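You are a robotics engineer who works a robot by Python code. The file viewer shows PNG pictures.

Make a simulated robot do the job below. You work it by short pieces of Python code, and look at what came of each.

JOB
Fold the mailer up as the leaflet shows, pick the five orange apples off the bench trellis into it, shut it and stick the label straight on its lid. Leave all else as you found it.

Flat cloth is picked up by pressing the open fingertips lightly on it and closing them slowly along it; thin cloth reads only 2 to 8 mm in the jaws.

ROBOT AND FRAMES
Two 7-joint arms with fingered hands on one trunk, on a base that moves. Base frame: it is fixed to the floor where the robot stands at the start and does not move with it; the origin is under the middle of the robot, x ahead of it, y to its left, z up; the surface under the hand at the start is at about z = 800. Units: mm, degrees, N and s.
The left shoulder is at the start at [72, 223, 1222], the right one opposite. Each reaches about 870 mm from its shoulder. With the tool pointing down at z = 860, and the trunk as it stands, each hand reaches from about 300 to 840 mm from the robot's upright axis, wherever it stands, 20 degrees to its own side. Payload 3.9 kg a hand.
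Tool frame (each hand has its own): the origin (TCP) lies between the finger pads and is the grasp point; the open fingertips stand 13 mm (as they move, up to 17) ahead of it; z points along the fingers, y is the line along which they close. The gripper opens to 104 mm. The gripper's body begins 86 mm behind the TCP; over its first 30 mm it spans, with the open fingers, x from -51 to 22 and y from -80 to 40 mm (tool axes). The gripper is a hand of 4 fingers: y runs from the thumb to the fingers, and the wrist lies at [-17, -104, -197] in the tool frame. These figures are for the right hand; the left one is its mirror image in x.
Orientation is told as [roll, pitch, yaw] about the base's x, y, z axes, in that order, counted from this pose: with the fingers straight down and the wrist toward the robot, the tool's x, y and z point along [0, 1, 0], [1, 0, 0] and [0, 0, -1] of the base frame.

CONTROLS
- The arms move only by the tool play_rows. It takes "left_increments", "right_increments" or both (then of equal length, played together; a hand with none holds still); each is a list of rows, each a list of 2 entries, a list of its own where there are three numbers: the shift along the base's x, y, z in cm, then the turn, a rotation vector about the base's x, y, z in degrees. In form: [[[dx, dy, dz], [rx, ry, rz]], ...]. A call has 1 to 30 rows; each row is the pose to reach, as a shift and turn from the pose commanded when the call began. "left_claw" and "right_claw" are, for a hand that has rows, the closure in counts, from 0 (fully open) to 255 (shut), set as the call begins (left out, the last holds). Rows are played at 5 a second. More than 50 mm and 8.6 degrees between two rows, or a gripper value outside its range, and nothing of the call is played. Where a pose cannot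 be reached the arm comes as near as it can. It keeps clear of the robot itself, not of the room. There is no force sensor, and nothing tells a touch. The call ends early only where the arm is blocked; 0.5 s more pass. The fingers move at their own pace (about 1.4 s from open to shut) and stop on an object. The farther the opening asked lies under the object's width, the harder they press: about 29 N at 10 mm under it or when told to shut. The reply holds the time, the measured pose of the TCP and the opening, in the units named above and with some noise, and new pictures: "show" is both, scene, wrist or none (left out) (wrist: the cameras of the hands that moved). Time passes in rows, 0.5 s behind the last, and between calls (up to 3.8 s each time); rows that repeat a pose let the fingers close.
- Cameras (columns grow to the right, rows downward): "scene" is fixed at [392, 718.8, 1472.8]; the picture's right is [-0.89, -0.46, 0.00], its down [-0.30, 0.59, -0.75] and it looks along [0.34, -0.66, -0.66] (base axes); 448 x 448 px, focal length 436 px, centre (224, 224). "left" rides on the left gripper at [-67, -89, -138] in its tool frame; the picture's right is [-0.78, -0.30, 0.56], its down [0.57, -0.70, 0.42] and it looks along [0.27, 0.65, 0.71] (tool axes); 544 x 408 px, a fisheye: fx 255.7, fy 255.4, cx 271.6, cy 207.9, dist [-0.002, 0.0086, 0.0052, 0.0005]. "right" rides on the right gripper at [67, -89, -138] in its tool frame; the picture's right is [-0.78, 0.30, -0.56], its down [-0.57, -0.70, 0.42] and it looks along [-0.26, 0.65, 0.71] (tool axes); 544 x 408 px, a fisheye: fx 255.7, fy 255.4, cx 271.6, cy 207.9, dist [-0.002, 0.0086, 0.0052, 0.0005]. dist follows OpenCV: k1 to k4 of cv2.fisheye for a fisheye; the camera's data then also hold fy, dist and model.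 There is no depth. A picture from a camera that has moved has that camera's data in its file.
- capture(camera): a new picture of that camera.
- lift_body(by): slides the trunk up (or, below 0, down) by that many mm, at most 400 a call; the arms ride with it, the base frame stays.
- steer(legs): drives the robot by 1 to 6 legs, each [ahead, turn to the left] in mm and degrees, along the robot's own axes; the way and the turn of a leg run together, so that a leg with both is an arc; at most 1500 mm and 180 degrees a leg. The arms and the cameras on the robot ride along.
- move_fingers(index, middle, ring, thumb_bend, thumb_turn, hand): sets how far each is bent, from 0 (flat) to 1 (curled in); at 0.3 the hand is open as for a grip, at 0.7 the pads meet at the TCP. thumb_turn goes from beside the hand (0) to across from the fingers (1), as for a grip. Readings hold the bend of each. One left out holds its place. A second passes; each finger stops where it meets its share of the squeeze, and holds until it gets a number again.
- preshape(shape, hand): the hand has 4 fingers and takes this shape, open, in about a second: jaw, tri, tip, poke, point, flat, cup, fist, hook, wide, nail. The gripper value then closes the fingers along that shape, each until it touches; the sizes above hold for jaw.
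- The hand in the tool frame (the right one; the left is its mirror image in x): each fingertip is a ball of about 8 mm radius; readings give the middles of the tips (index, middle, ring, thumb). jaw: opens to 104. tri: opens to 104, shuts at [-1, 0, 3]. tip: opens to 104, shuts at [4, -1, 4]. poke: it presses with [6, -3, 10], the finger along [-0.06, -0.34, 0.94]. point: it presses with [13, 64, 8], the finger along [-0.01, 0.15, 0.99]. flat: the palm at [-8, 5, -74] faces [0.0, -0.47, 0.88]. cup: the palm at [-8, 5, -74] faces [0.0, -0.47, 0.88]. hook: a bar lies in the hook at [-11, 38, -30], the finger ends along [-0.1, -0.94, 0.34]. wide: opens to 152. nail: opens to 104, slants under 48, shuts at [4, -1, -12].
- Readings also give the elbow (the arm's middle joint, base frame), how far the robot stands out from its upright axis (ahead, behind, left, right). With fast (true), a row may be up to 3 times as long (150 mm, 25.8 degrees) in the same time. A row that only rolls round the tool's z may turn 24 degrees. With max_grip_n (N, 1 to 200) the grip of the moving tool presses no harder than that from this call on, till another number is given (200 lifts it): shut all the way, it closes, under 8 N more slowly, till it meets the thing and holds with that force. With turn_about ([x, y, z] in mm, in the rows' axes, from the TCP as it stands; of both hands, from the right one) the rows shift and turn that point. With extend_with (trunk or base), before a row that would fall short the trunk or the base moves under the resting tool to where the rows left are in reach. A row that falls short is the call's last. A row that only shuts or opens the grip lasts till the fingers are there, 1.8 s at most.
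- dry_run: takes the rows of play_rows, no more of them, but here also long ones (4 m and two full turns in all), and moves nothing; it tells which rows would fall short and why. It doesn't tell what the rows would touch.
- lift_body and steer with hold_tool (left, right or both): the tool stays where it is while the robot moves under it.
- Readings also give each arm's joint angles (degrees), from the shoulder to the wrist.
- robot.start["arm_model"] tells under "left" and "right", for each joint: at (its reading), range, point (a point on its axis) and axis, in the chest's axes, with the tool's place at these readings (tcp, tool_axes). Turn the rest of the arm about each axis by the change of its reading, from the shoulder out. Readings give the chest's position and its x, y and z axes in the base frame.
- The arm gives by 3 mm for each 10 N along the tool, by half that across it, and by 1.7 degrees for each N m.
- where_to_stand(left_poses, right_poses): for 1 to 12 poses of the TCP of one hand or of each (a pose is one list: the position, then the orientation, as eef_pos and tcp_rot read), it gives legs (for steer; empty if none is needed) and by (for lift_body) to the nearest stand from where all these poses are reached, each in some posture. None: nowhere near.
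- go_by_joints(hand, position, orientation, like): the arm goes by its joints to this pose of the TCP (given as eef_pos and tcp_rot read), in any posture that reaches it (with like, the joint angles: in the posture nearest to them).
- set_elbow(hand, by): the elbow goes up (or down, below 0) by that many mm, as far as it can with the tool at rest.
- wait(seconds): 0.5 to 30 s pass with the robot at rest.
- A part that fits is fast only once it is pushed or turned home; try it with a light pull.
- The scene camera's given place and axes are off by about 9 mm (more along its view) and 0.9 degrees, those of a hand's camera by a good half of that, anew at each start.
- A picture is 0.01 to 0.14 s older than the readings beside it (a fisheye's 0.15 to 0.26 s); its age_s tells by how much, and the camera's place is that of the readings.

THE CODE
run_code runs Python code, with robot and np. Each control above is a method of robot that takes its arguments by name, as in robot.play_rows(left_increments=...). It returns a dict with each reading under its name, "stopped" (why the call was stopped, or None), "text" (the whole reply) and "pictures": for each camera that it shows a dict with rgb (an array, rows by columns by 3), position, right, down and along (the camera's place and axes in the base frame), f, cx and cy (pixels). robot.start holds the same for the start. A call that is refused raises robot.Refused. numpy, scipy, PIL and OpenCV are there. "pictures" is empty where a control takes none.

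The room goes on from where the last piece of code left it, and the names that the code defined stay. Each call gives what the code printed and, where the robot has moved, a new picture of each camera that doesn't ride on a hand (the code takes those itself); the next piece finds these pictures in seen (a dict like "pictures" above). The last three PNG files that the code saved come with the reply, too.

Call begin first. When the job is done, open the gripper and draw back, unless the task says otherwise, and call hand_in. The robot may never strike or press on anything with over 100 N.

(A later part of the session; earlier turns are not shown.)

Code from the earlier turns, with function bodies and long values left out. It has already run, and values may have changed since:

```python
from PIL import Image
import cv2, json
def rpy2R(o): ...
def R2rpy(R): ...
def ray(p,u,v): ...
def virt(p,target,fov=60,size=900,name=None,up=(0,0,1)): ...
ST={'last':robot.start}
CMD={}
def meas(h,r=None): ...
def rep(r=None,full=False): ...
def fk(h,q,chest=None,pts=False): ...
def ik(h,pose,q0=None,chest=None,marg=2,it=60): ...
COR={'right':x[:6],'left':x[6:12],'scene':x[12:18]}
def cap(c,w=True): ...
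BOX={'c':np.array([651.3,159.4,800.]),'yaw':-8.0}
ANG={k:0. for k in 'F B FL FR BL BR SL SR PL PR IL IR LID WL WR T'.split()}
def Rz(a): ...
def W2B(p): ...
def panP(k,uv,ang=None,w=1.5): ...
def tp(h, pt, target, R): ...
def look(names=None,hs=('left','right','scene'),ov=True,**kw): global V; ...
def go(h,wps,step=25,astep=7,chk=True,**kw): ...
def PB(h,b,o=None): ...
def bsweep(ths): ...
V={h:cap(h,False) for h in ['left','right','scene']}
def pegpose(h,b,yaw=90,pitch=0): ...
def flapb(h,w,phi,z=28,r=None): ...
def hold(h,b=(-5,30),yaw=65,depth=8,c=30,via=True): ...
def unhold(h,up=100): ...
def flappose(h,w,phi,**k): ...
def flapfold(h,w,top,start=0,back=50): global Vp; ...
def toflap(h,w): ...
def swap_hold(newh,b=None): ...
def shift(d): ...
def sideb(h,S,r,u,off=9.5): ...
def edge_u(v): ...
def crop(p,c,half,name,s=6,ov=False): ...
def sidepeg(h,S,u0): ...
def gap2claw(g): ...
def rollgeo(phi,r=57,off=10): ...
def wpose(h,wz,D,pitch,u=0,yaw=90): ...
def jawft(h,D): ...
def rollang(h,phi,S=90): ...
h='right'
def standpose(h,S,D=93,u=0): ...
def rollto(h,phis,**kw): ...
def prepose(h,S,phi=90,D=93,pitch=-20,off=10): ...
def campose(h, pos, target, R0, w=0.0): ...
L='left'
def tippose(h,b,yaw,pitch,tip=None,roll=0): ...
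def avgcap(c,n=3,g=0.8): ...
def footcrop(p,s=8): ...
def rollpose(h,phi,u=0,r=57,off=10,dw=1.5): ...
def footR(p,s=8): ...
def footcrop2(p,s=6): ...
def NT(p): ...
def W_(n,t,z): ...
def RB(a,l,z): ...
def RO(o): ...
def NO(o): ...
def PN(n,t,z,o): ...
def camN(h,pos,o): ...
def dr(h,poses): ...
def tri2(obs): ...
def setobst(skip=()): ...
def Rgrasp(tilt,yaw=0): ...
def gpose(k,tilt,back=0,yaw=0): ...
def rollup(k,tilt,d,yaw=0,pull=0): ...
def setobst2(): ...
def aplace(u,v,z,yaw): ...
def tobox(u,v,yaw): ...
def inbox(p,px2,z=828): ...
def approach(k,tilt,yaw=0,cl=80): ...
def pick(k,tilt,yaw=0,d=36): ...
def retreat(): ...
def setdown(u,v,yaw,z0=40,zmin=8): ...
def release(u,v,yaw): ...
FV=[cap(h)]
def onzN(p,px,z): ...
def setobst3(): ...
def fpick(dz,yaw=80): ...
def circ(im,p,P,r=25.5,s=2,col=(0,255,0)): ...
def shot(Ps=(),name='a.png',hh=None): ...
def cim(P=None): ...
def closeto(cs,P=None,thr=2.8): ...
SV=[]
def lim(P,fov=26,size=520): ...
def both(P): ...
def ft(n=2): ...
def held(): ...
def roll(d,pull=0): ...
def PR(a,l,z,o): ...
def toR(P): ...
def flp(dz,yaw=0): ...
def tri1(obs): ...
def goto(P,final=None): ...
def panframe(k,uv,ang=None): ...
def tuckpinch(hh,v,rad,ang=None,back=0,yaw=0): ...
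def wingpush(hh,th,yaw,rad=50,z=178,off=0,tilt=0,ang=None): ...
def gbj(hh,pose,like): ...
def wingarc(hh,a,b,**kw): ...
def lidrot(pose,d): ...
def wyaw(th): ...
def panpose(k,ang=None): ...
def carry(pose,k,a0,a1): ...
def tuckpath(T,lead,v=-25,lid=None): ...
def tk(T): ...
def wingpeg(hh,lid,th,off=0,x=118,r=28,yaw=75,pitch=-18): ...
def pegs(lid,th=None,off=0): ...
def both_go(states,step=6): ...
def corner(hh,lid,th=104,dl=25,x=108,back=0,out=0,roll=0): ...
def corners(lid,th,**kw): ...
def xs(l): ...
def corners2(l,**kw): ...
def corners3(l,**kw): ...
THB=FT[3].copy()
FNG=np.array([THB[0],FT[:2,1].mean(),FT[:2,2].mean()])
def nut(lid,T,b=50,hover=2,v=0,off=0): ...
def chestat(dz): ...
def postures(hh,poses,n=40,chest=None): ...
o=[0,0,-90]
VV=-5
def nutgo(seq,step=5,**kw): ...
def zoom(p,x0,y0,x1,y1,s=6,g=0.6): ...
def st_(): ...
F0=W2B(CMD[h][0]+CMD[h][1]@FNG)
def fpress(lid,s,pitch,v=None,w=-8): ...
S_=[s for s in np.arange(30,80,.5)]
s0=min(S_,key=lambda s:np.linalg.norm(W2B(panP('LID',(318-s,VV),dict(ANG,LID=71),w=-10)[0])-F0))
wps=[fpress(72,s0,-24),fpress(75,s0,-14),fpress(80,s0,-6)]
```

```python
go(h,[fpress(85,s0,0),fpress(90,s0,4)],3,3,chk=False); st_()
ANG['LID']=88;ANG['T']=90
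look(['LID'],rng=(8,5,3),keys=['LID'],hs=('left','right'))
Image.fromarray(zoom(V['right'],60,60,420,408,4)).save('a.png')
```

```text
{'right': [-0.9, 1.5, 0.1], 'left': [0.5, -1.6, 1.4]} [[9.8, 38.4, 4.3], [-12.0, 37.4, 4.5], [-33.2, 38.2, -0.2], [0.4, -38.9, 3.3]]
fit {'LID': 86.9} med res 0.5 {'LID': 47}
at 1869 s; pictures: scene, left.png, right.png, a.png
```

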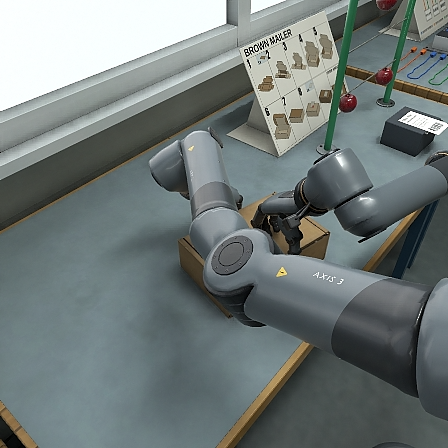

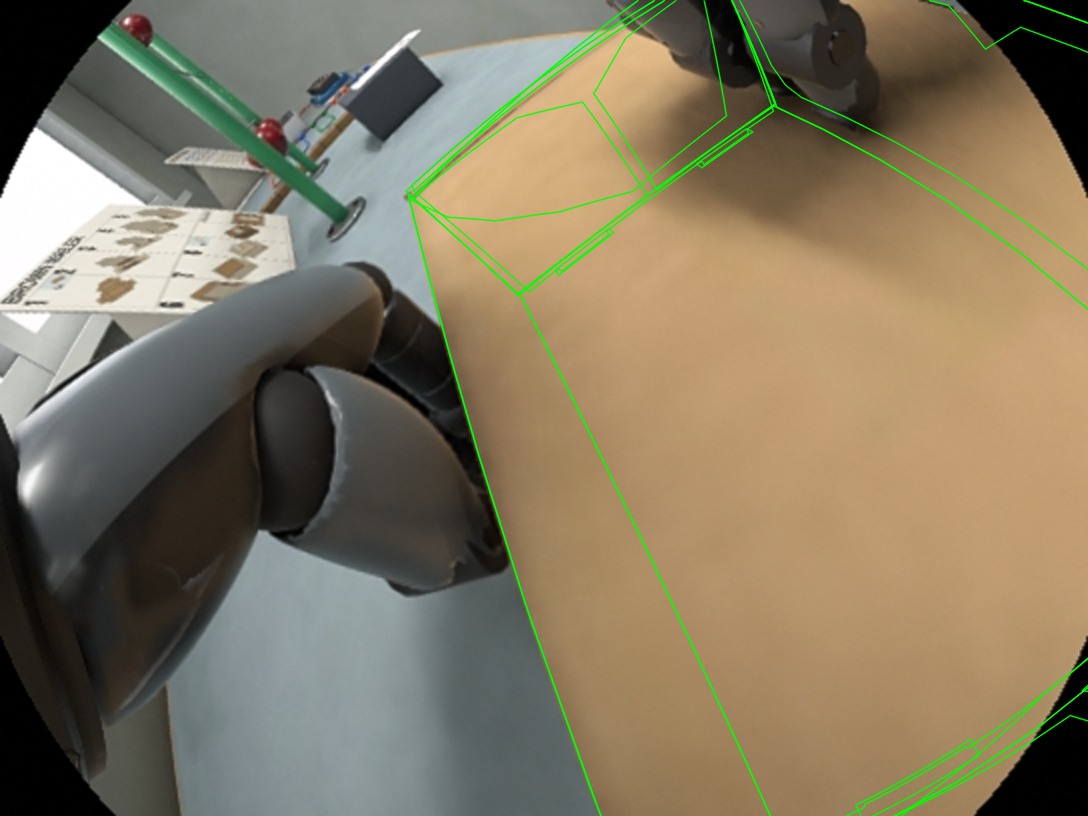

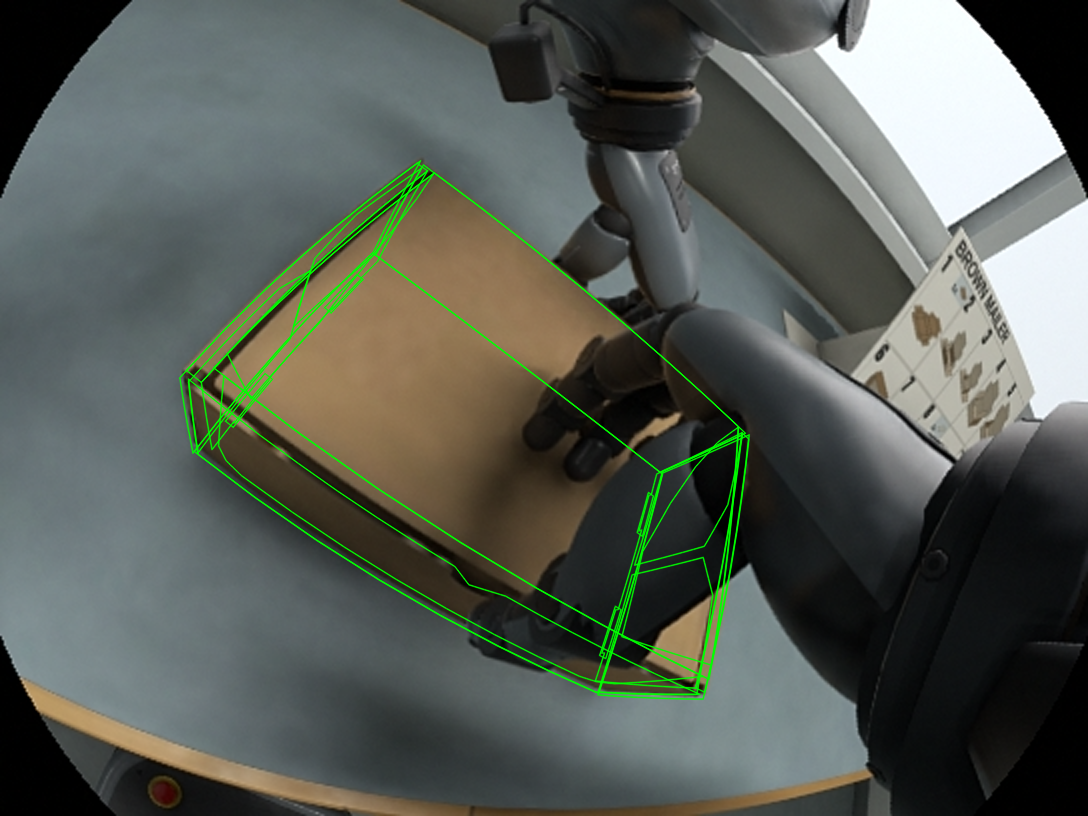

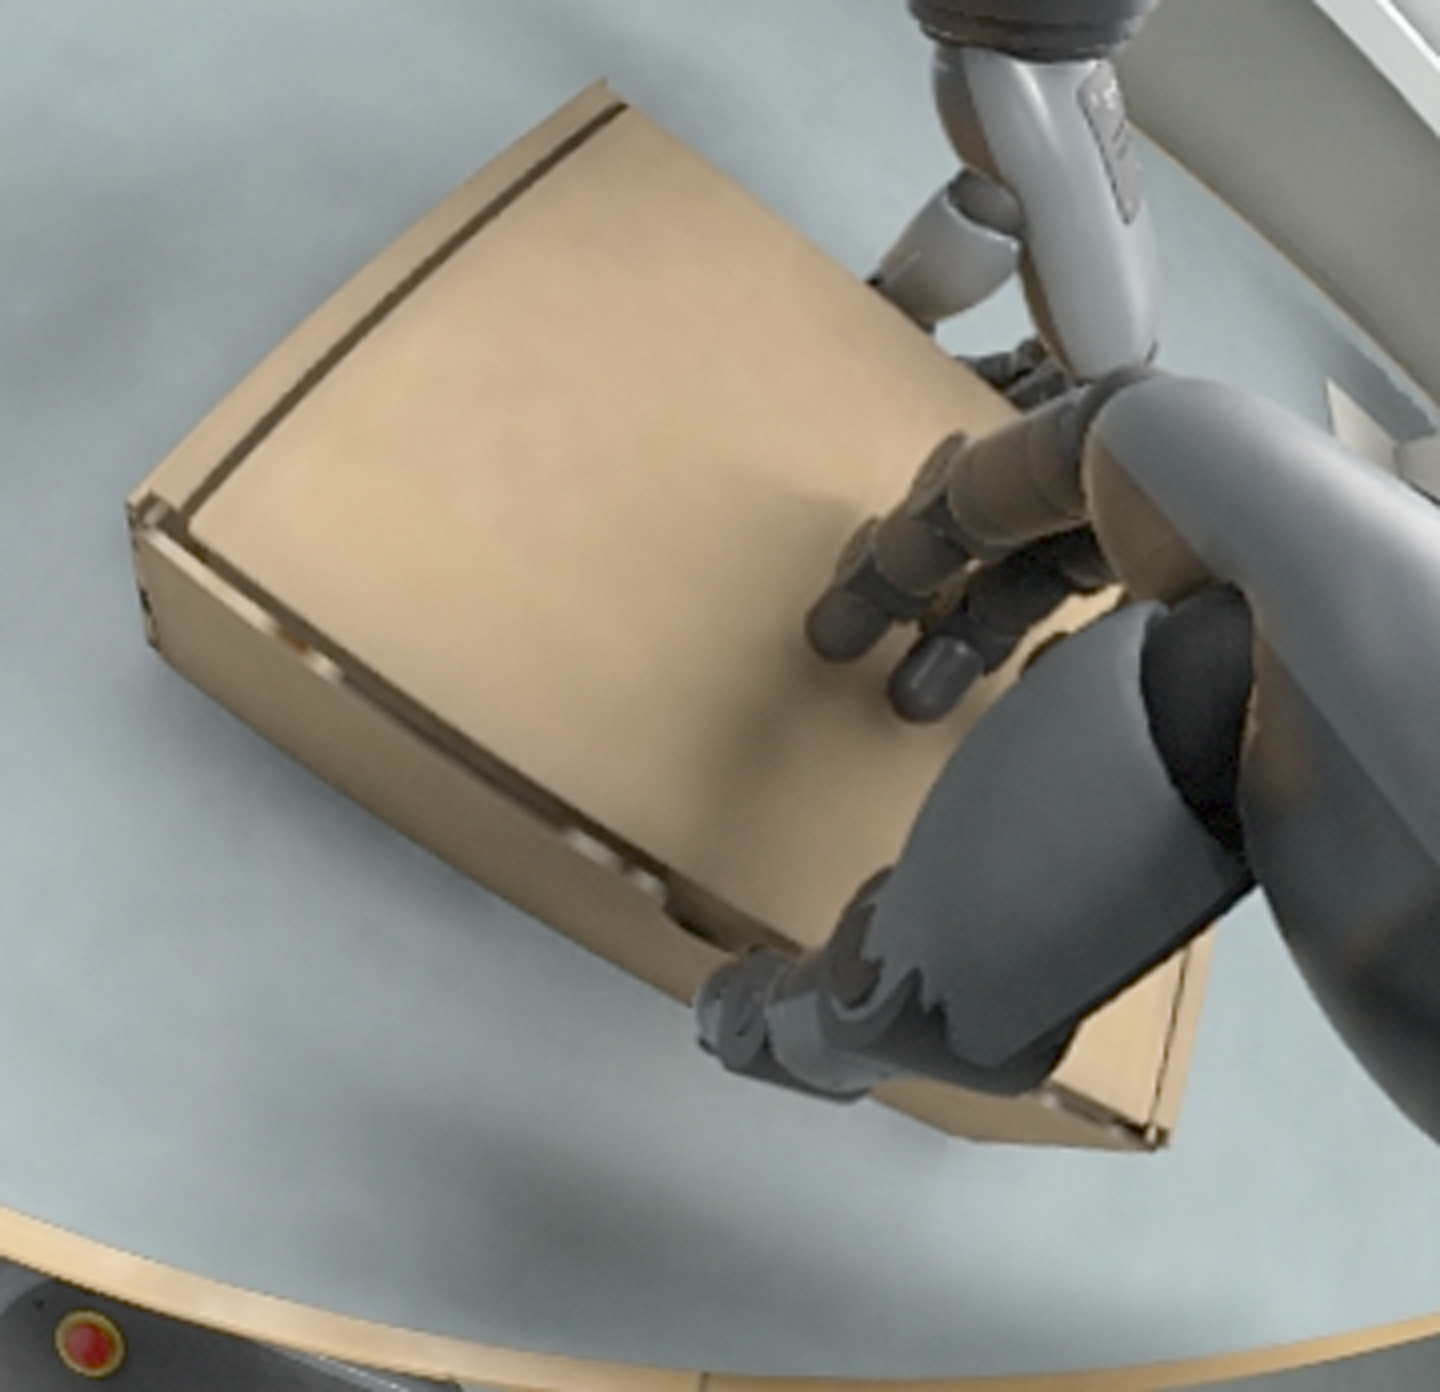

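```python
for l_ in (91.5,93,94.5):
    go(h,[fpress(l_,s0,4)],3,3,chk=False); st_()
    dz=(meas(h)[0]-CMD[h][0])[2]
    if dz>3.0: break
p1=cap(h)
go(h,[fpress(88,s0,4),(fpress(88,s0,4)[0]+np.array([0,0,45]),fpress(88,s0,4)[1])],8,3,chk=False); st_()
ST['last']=robot.wait(seconds=2)
look(hs=('left','right'),ov=False)
Image.fromarray(zoom(p1,60,60,420,408,4)).save('a.png')
```

```text
{'right': [-0.0, 0.2, 0.8], 'left': [0.4, -1.6, 1.5]} [[10.0, 37.6, 4.8], [-10.4, 38.2, 4.6], [-33.2, 38.2, -0.2], [0.4, -38.9, 3.3]]
{'right': [-1.5, 0.2, 1.1], 'left': [0.1, -1.6, 1.6]} [[10.2, 38.0, 4.3], [-10.4, 38.2, 4.6], [-33.2, 38.2, -0.2], [0.4, -38.9, 3.3]]
{'right': [-0.0, -1.2, 3.7], 'left': [0.1, -1.7, 1.6]} [[10.5, 38.1, 3.4], [-10.8, 38.0, 2.7], [-33.2, 38.2, -0.2], [0.4, -38.9, 3.3]]
{'right': [-0.9, -1.8, -0.6], 'left': [0.5, -1.6, 1.3]} [[9.9, 37.2, 3.9], [-11.1, 39.1, 4.1], [-33.2, 38.2, -0.2], [0.4, -38.9, 3.3]]
at 1876 s; pictures: scene, left.png, right.png, a.png
```

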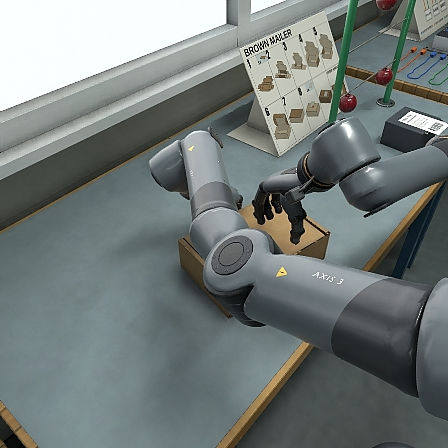

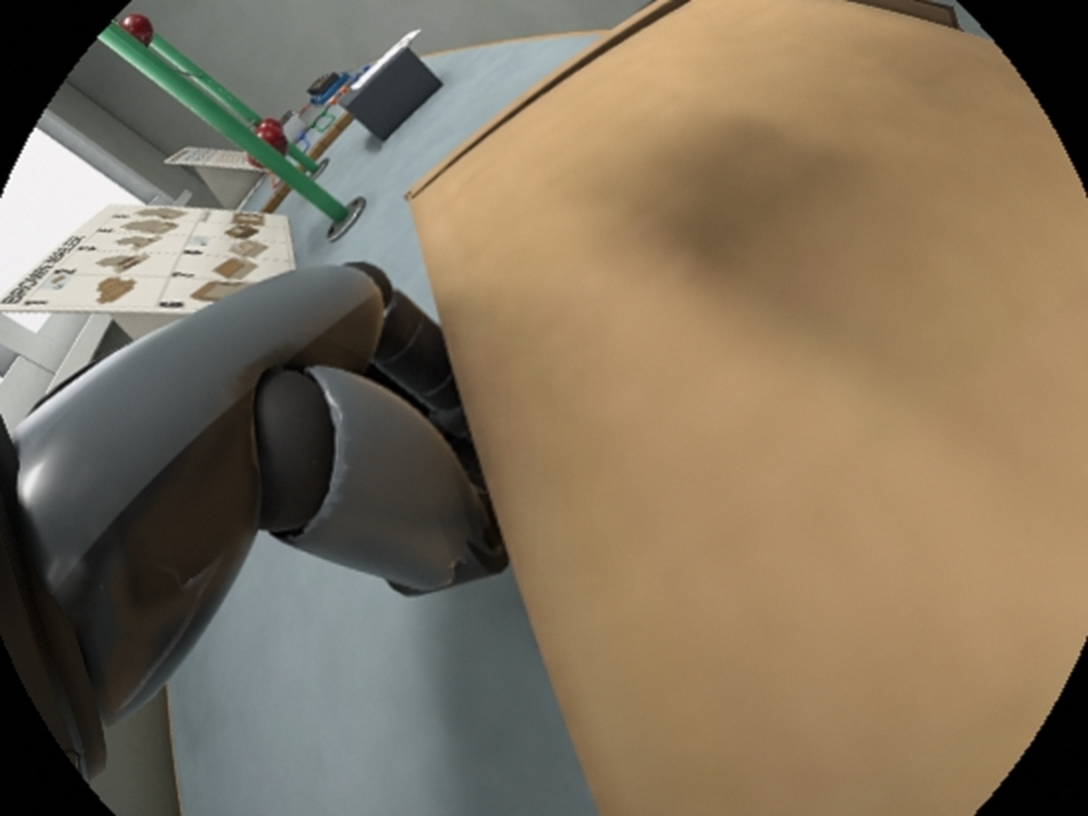

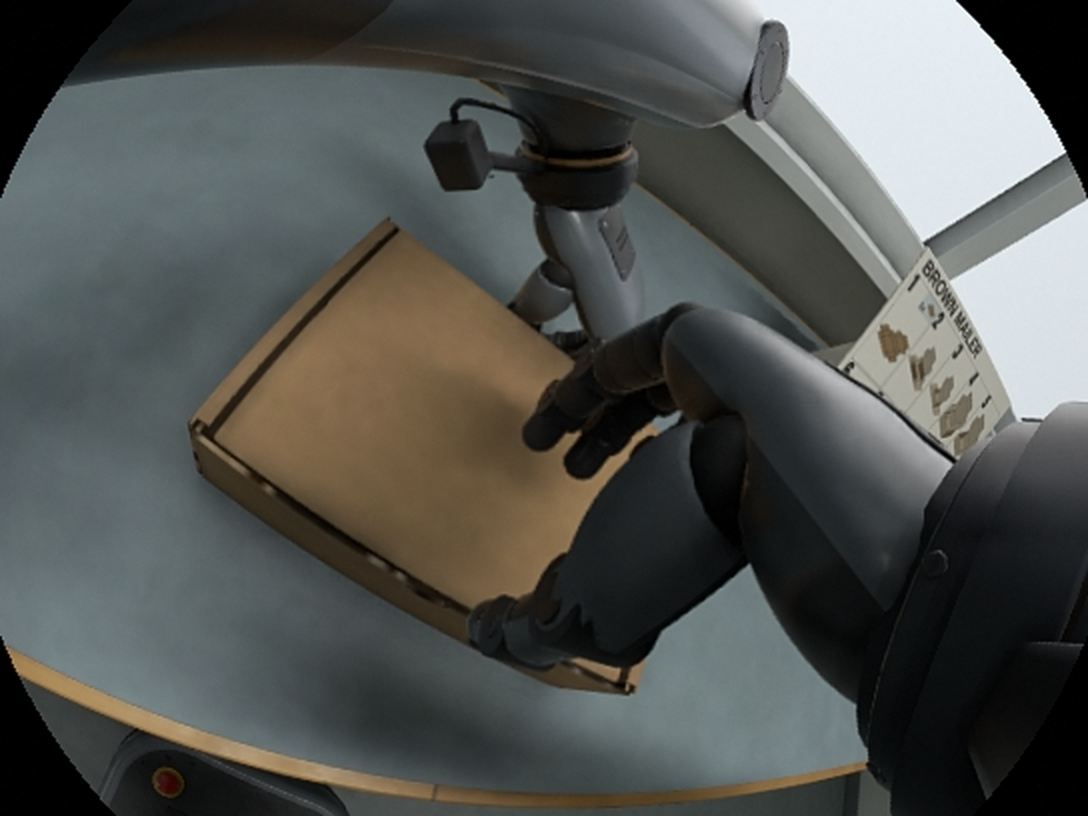

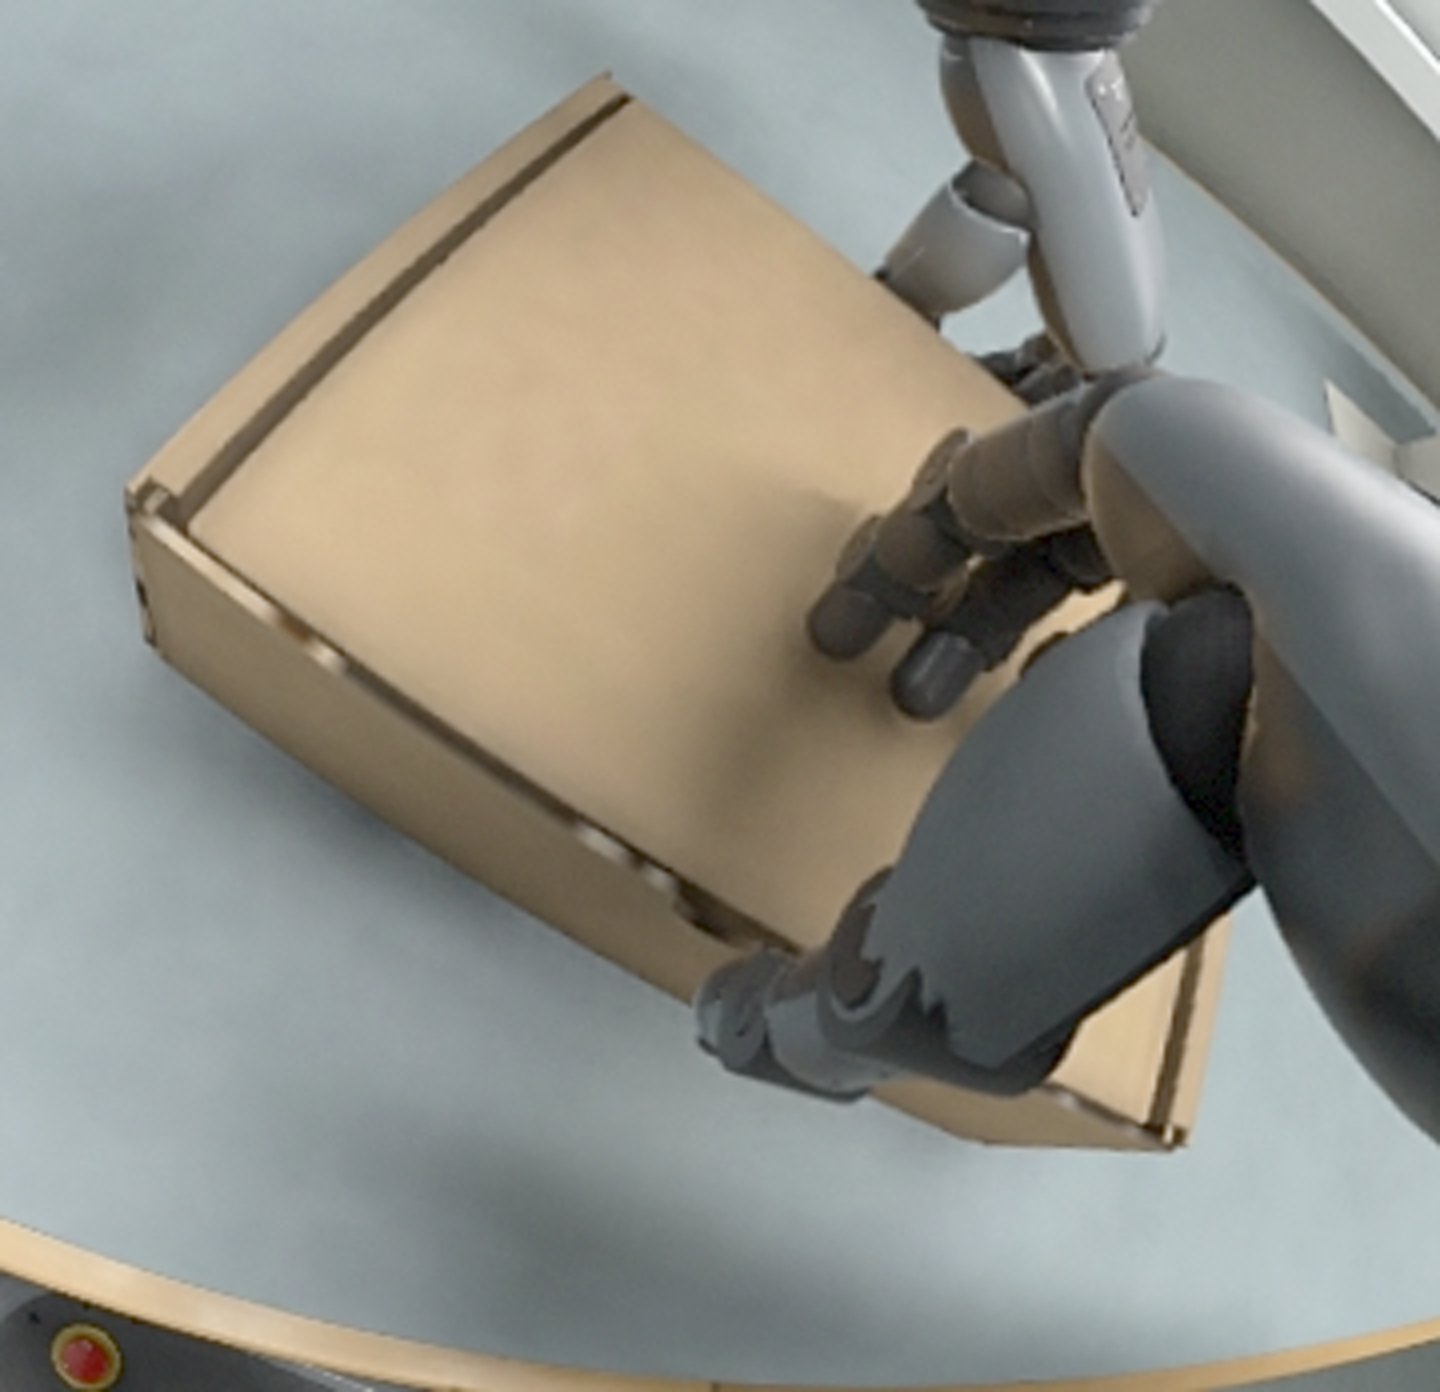

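```python
ANG['LID']=91;ANG['T']=90
go(h,[PB(h,[-50,-40,200],[0,-5,5]),PB(h,[-50,-170,240],[0,-10,10])],25,7)
go(L,[PB(L,[122,0,22],o),PB(L,[125,0,170],o),PB(L,[110,40,230],o),PB(L,[20,200,290],[0,0,-75])],25,7)
rep(full=True)
look(['x','y','yaw','LID'],rng=(8,5,3))
```

```text
check right 9 {} q [ 32.  53. -35. 142.  28. -92.  60.]
check left 18 {} q [ 55.  68. -28.  93. 110. -87. -41.]
left [ 725.5  300.1 1092.3] [   0.3    0.1 -101.9] gap 0.1 err [ 0.2 -0.9  2.3] [ 0.  -0.3 -0.1]
   j [54.0, 68.3, -27.5, 93.5, 109.3, -86.5, -41.3] elb [509.7, 620.6, 1175.1] bend [0.71, 0.71, 0.71, 0.7, 1.0] tips [[-7.3, 5.5, 2.6], [10.2, 4.1, 4.1], [30.8, 3.5, -0.1], [0.6, -0.7, 1.6]]
right [ 495.2    3.5 1041.9] [ -0.3  -9.7 -16.5] gap 61.1 err [-0.9  1.3  1.9] [-0.2  0.4  0.2]
   j [38.9, 64.3, -41.9, 143.5, 33.4, -85.0, 68.5] elb [111.5, -199.8, 1113.1] bend [0.46, 0.46, 0.47, 0.47, 1.0] tips [[9.9, 37.2, 3.9], [-11.1, 39.1, 4.1], [-33.2, 38.2, -0.2], [0.4, -38.9, 3.3]]
t 1882.9 base [84.8, 313.9, -24.4] chest [88.8, 313.9, 1193.7] stopped None
fit {'x': 618.8, 'y': 132.5, 'yaw': -26.9, 'LID': 85.2} med res 0.43 {'F': 63, 'B': 103, 'LID': 138, 'SL': 77, 'FR': 18, 'SR': 65, 'PR': 52, 'IR': 2, 'WR': 8, 'base': 53, 'FL': 12, 'PL': 23, 'WL': 7, 'BL': 7}
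at 1883 s; pictures: scene, left.png, right.png, scene.png
```

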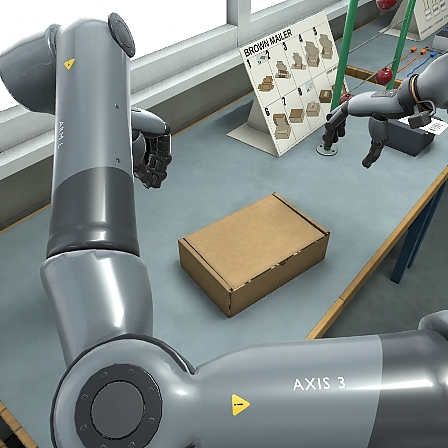

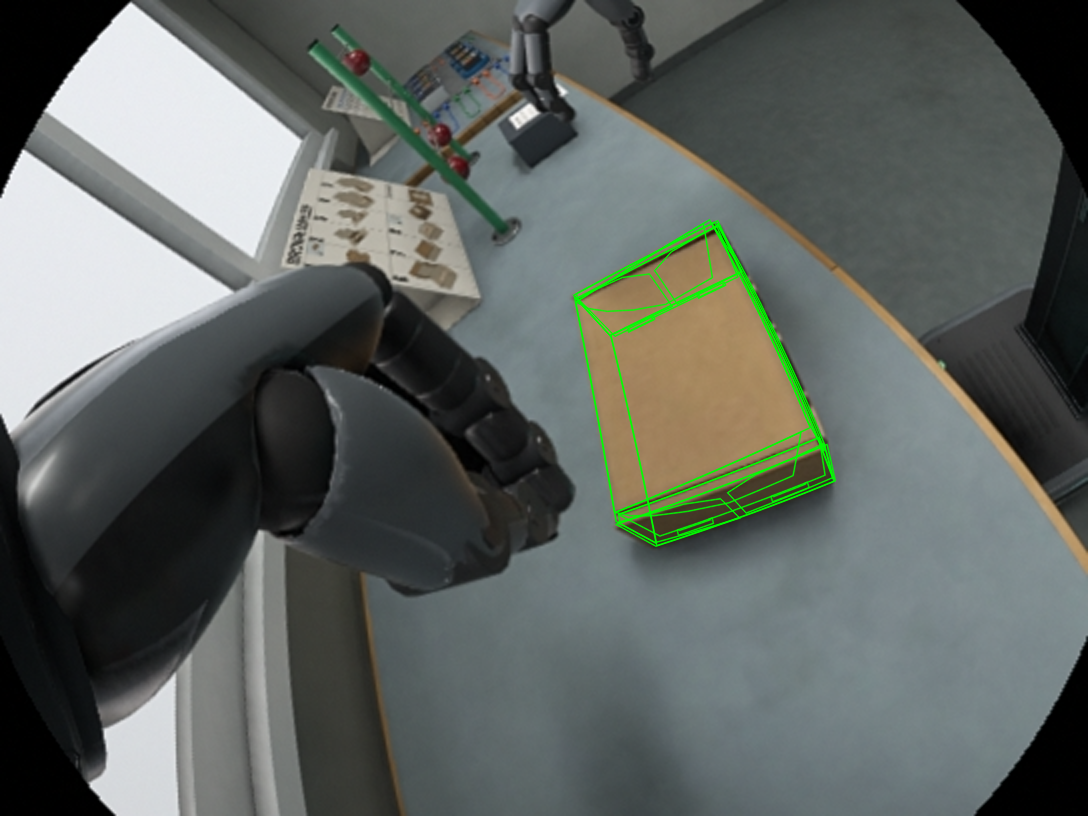

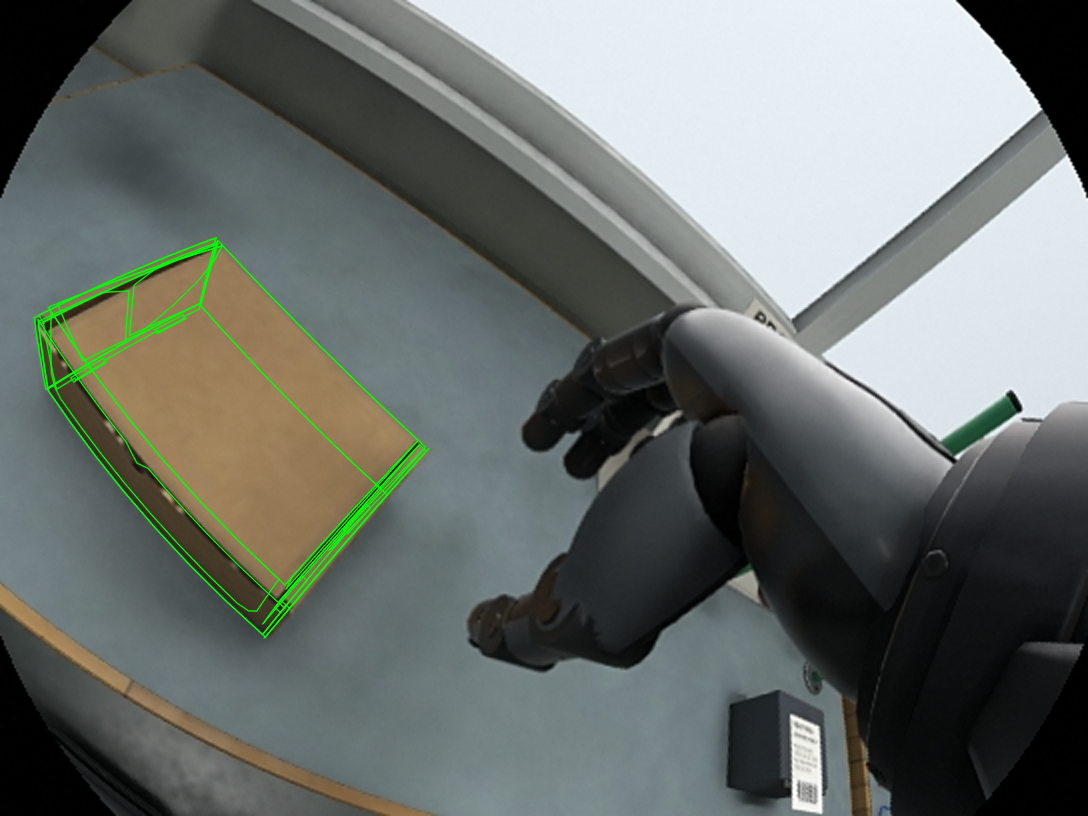

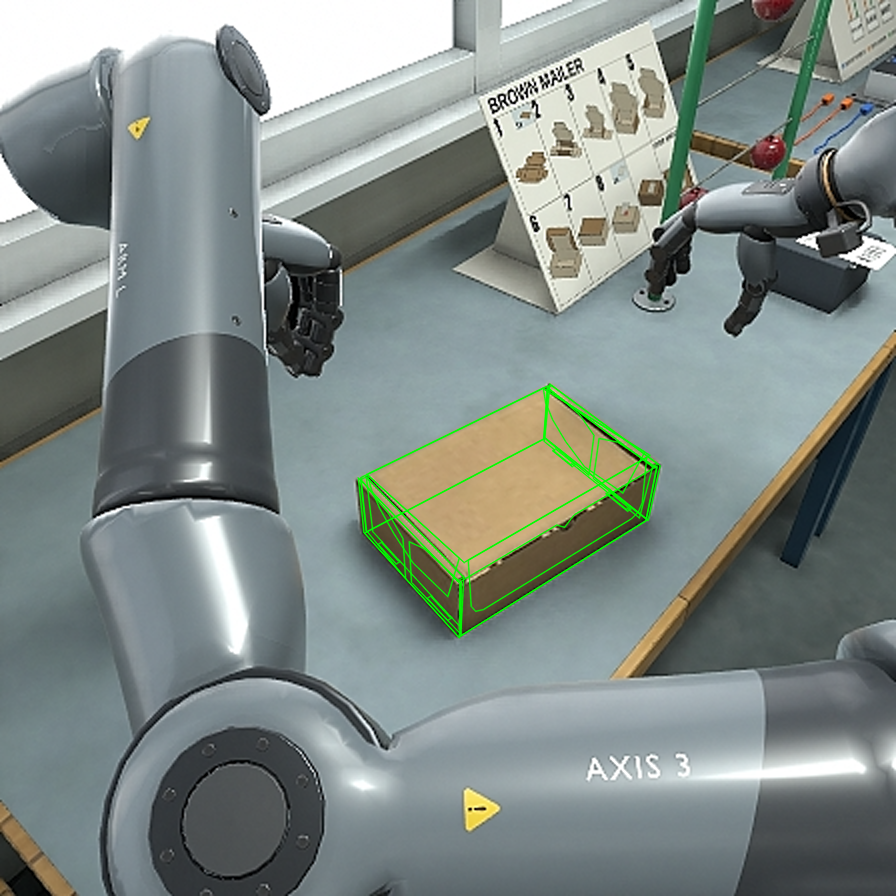

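```python
print(len(FV),[type(x) for x in FV])
for i,p in enumerate(FV): print(i,np.round(NT(p['position'])))
def up2(p): return cv2.resize(p['rgb'],None,fx=2,fy=2,interpolation=cv2.INTER_CUBIC)
Image.fromarray(up2(FV[-1])).save('a.png'); Image.fromarray(up2(FV[3])).save('b.png'); Image.fromarray(up2(SV[0][0])).save('c.png')
```

```text
5 [<class 'dict'>, <class 'dict'>, <class 'dict'>, <class 'dict'>, <class 'dict'>]
0 [ 626. -304. 1059.]
1 [ 576. -303. 1107.]
2 [ 502. -236. 1132.]
3 [ 459. -462. 1102.]
4 [ 520. -486. 1028.]
at 1883 s; pictures: a.png, b.png, c.png
```

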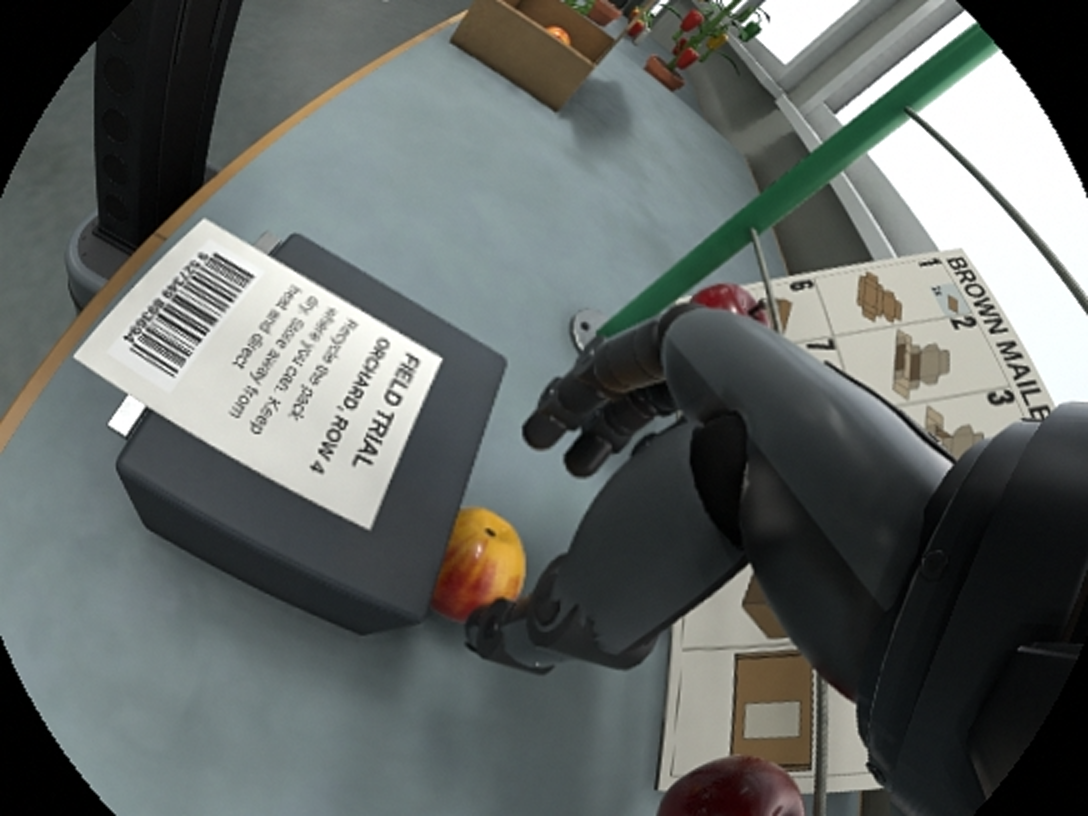

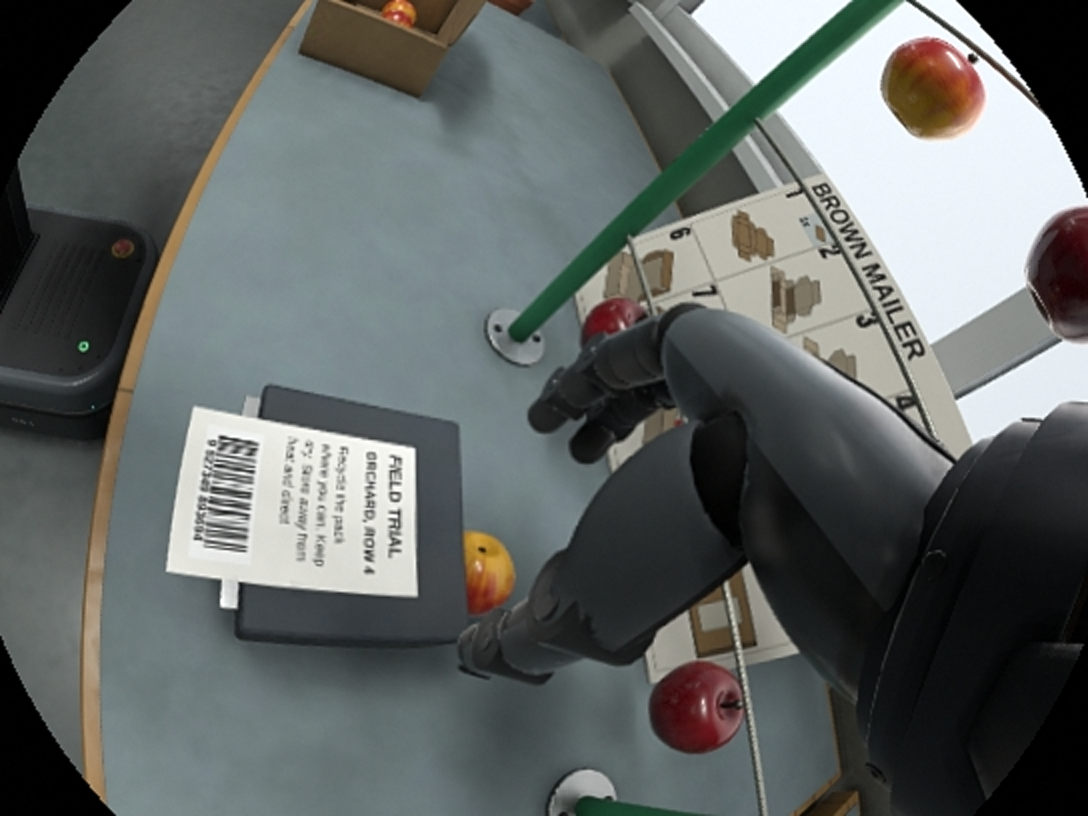

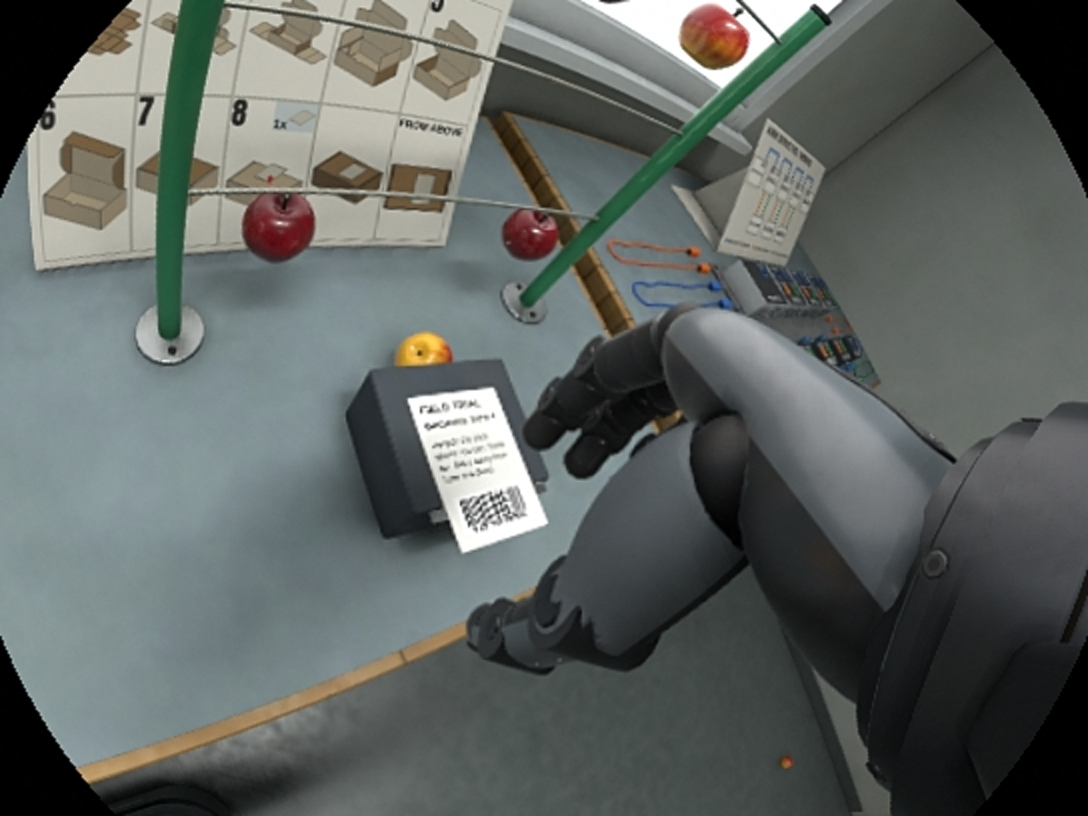

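```python
ANG['LID']=91.5
p=FV[-1]
def rayN(p,px2): uv=(np.array(px2,float)+0.5)/2-0.5; return ray(p,*uv)
tg=p['position']+300*rayN(p,(772,715))
vp=virt(p,tg,fov=28,size=1000,name='a.png')
p=SV[0][0]; tg=p['position']+300*rayN(p,(345,175)); vp2=virt(p,tg,fov=40,size=1400,name='b.png')
```

```text
at 1883 s; pictures: a.png, b.png
```

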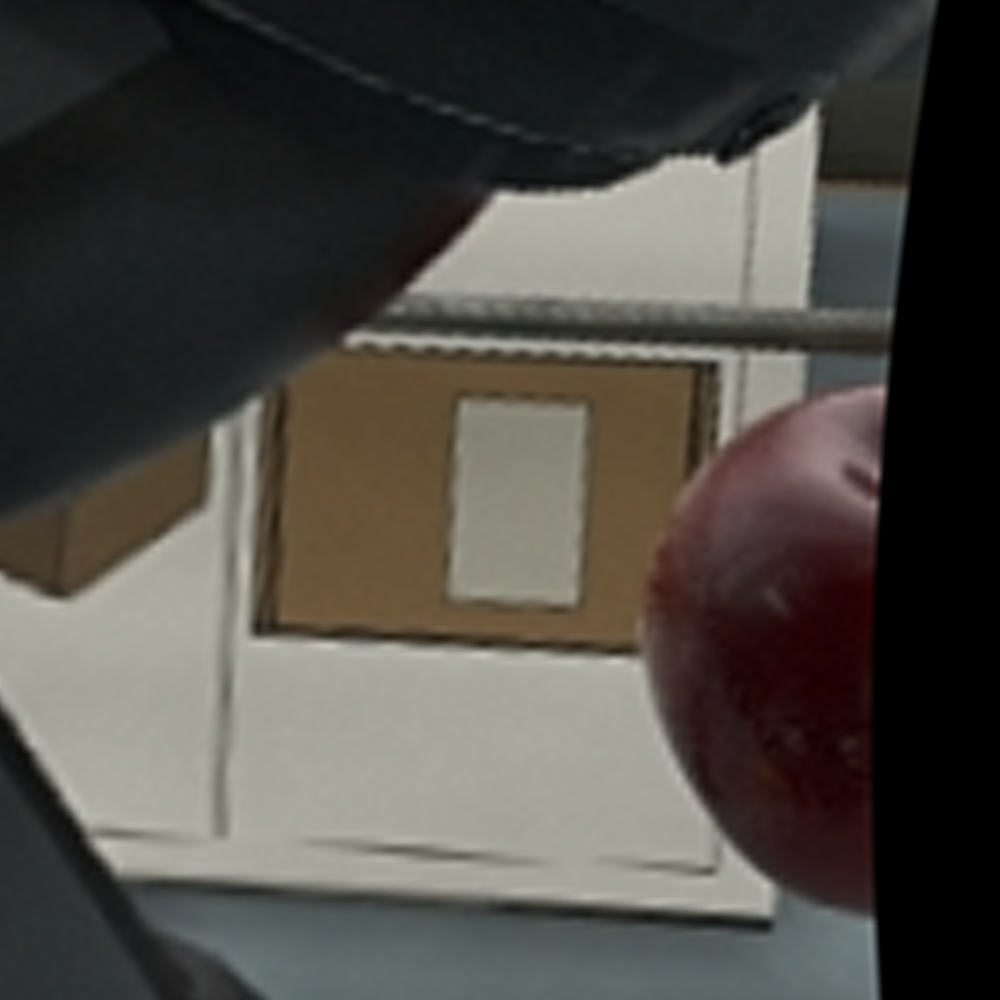

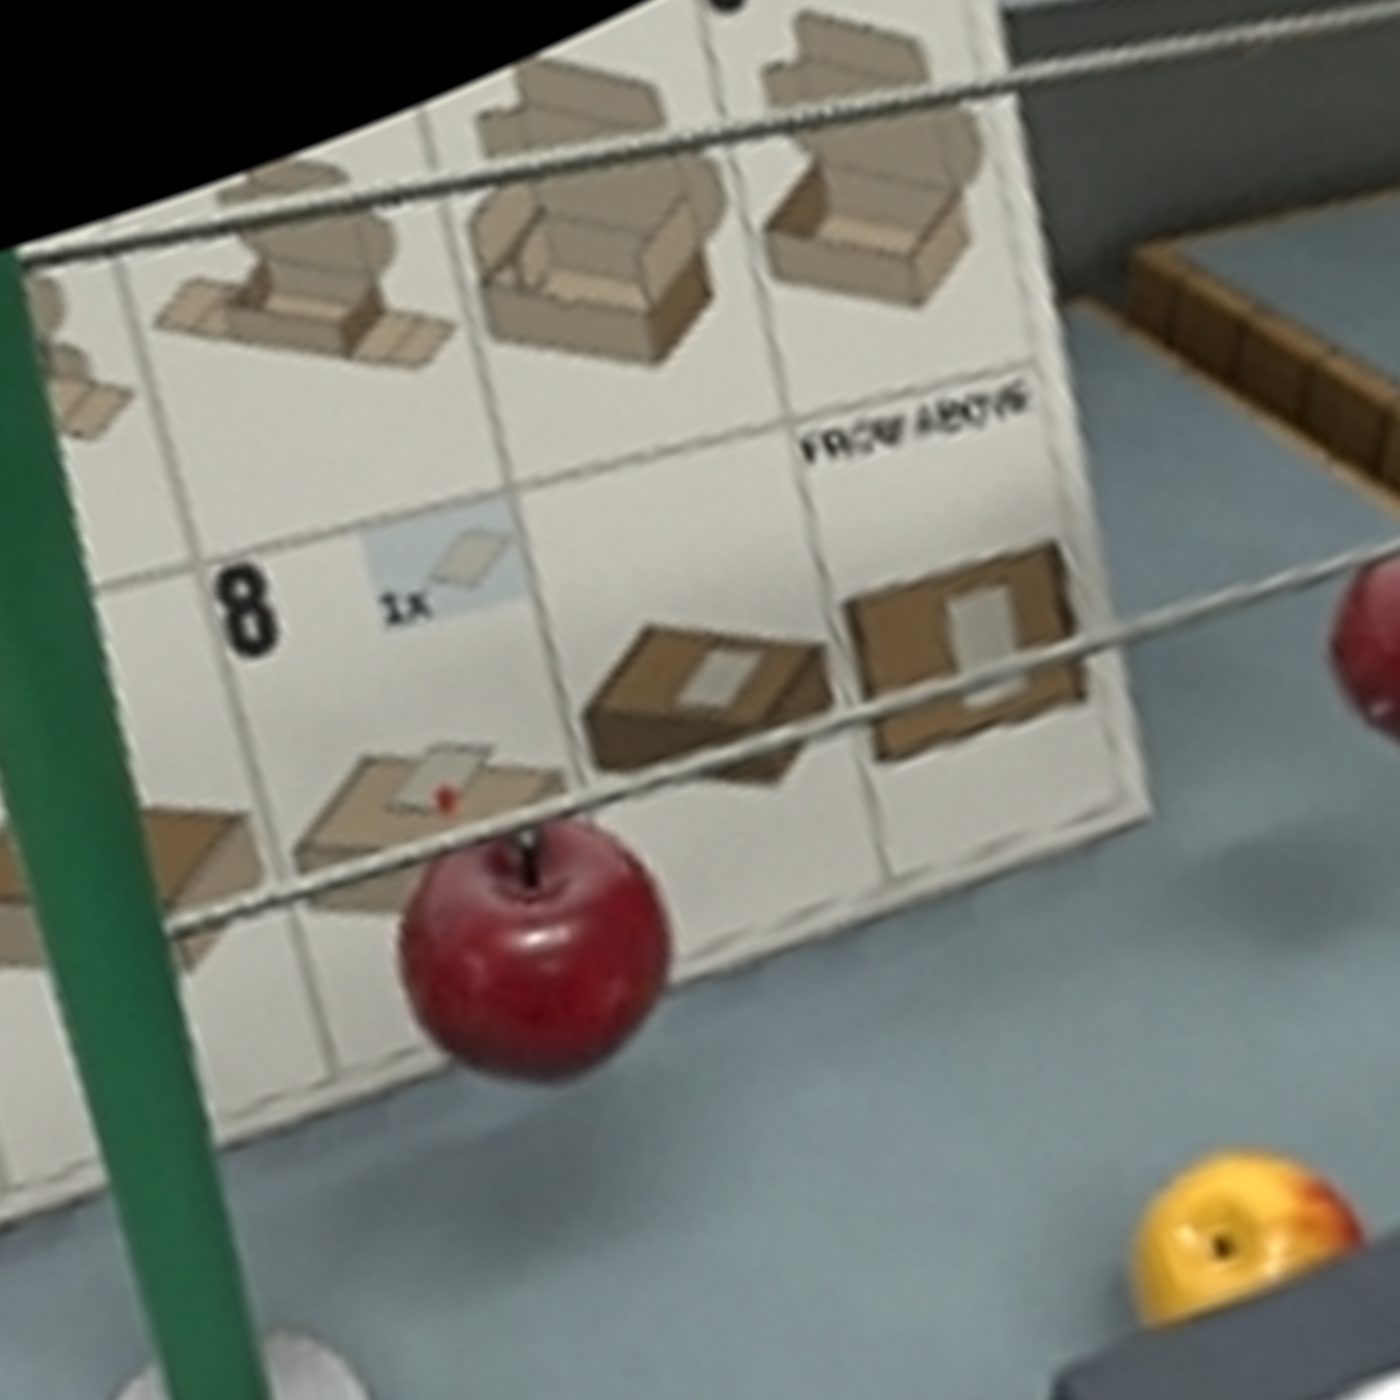

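```python
A,B,C=FV[-1],FV[3],SV[0][0]
obs={'nearL':[(A,(205,219)),(B,(193,407)),(C,(462,552))],'nearR':[(A,(74,357)),(B,(166,571)),(C,(548,523))],'farL':[(A,(443,359)),(B,(416,447)),(C,(408,397))],'farR':[(A,(370,530)),(B,(418,597)),(C,(495,388))],
 'plateR1':[(A,(108,425)),(B,(220,607))],'plateR2':[(A,(125,436)),(B,(236,608))]}
LC={}
for k,v in obs.items():
    X,r=tri2(v); LC[k]=X; print(k,np.round(NT(X),1),r)
print(np.linalg.norm(LC['nearL']-LC['nearR']),np.linalg.norm(LC['farL']-LC['farR']),np.linalg.norm(LC['nearL']-LC['farL']),np.linalg.norm(LC['nearR']-LC['farR']))
d=NT(LC['farL']+LC['farR']-LC['nearL']-LC['nearR']); print('dir',np.degrees(np.arctan2(d[1],d[0])),np.degrees(np.arctan2(d[2],d[0])))
print(COR)
```

```text
nearL [ 436.8 -351.1  872.3] [0.4, 1.5, 1.5]
nearR [ 433.3 -427.4  872.2] [0.3, 1.4, 1.4]
farL [ 551.4 -355.8  872.9] [0.3, 0.7, 1.0]
farR [ 547.7 -432.8  872.4] [0.6, 0.8, 0.3]
plateR1 [ 456.4 -440.2  870.1] [0.5, 0.5]
plateR2 [ 463.3 -440.3  869.8] [0.4, 0.4]
76.34268286125955 77.06715993293287 114.76627062679108 114.52938942830846
dir -2.5295516215171383 0.20236057755049047
{'right': array([ 2.6, -2. , -2.3,  0.1,  0. , -0.1]), 'left': array([ 1.6,  3.7, 16.7, -0. ,  0.3,  0.3]), 'scene': array([ 0.5, -1.6, -0.2, -0.3,  0.3,  0.5])}
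at 1883 s; pictures: none, as the robot has not moved
```

```python
LO=(LC['nearL']+LC['nearR'])/2; LO[2]=872.4; LYAW=-14-2.5
def LW(a,b,z): return LO+Rz(LYAW)@np.array([a,b,z])
def LP(a,b,z,pitch=-90): return (LW(a,b,z),Rz(LYAW)@rpy2R([0,pitch,0]))
def pl(ps): return [float(x) for x in ps[0]]+[float(x) for x in R2rpy(ps[1])]
def chestat(x,y,th,z): return (np.array([x,y,z]),Rz(th))
print(np.round(np.array(ST['last']['chest axes']),3), ST['last']['chest position'])
grasp=[LP(-60,0,60,-70),LP(-50,0,0),LP(7,0,0),LP(-20,0,60)]
print(R2rpy(grasp[2][1]))
for n_,t_ in [(-100,-170),(-40,-170),(-100,-100),(-100,-250)]:
    b=W_(n_,t_,0); print('stand',n_,t_)
    for z in (1190,1100):
        ch=chestat(b[0],b[1],-14,z); q=np.array([40,40,-40,120,30,-60,60.]); r=[]
        for ps in grasp:
            q,e=ik(h,ps,q,ch,it=120); r.append((np.round(q).astype(int).tolist(),round(e)))
        print(z,r[2],r[0][1],r[1][1],r[3][1],'elbow',np.round(NT(fk(h,q,ch,True)[2][3])))
```

```text
[[ 0.9 -0.4 -0. ]
 [ 0.4  0.9  0. ]
 [ 0.  -0.   1. ]] [88.7, 314.0, 1193.7]
solution.py:74: UserWarning: Gimbal lock detected. Setting third angle to zero since it is not possible to uniquely determine all angles.
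[-16.5 -90.    0. ]
stand -100 -170
1190 ([-4, 32, -29, 78, -133, -68, 160], 0) 0 0 0 elbow [ -60. -556.  951.]
1100 ([-7, 38, -25, 97, -125, -58, 151], 0) 0 0 0 elbow [ -71. -575.  877.]
stand -40 -170
1190 ([-13, 35, -29, 86, -133, -71, 158], 0) 0 0 0 elbow [ -45. -567.  969.]
1100 ([-19, 37, -21, 105, -131, -58, 153], 0) 0 0 0 elbow [ -73. -568.  890.]
stand -100 -100
1190 ([-8, -15, 17, 80, -26, 60, 15], 0) 0 0 0 elbow [ -75. -237.  916.]
1100 ([-13, -17, 12, 98, -30, 46, 21], 0) 0 0 0 elbow [ -88. -238.  828.]
stand -100 -250
1190 ([4, 29, -43, 76, -124, -74, 148], 0) 0 0 0 elbow [ -15. -622.  941.]
1100 ([4, 38, -43, 95, -113, -68, 136], 0) 0 0 0 elbow [  -7. -652.  872.]
at 1883 s; pictures: none, as the robot has not moved
```

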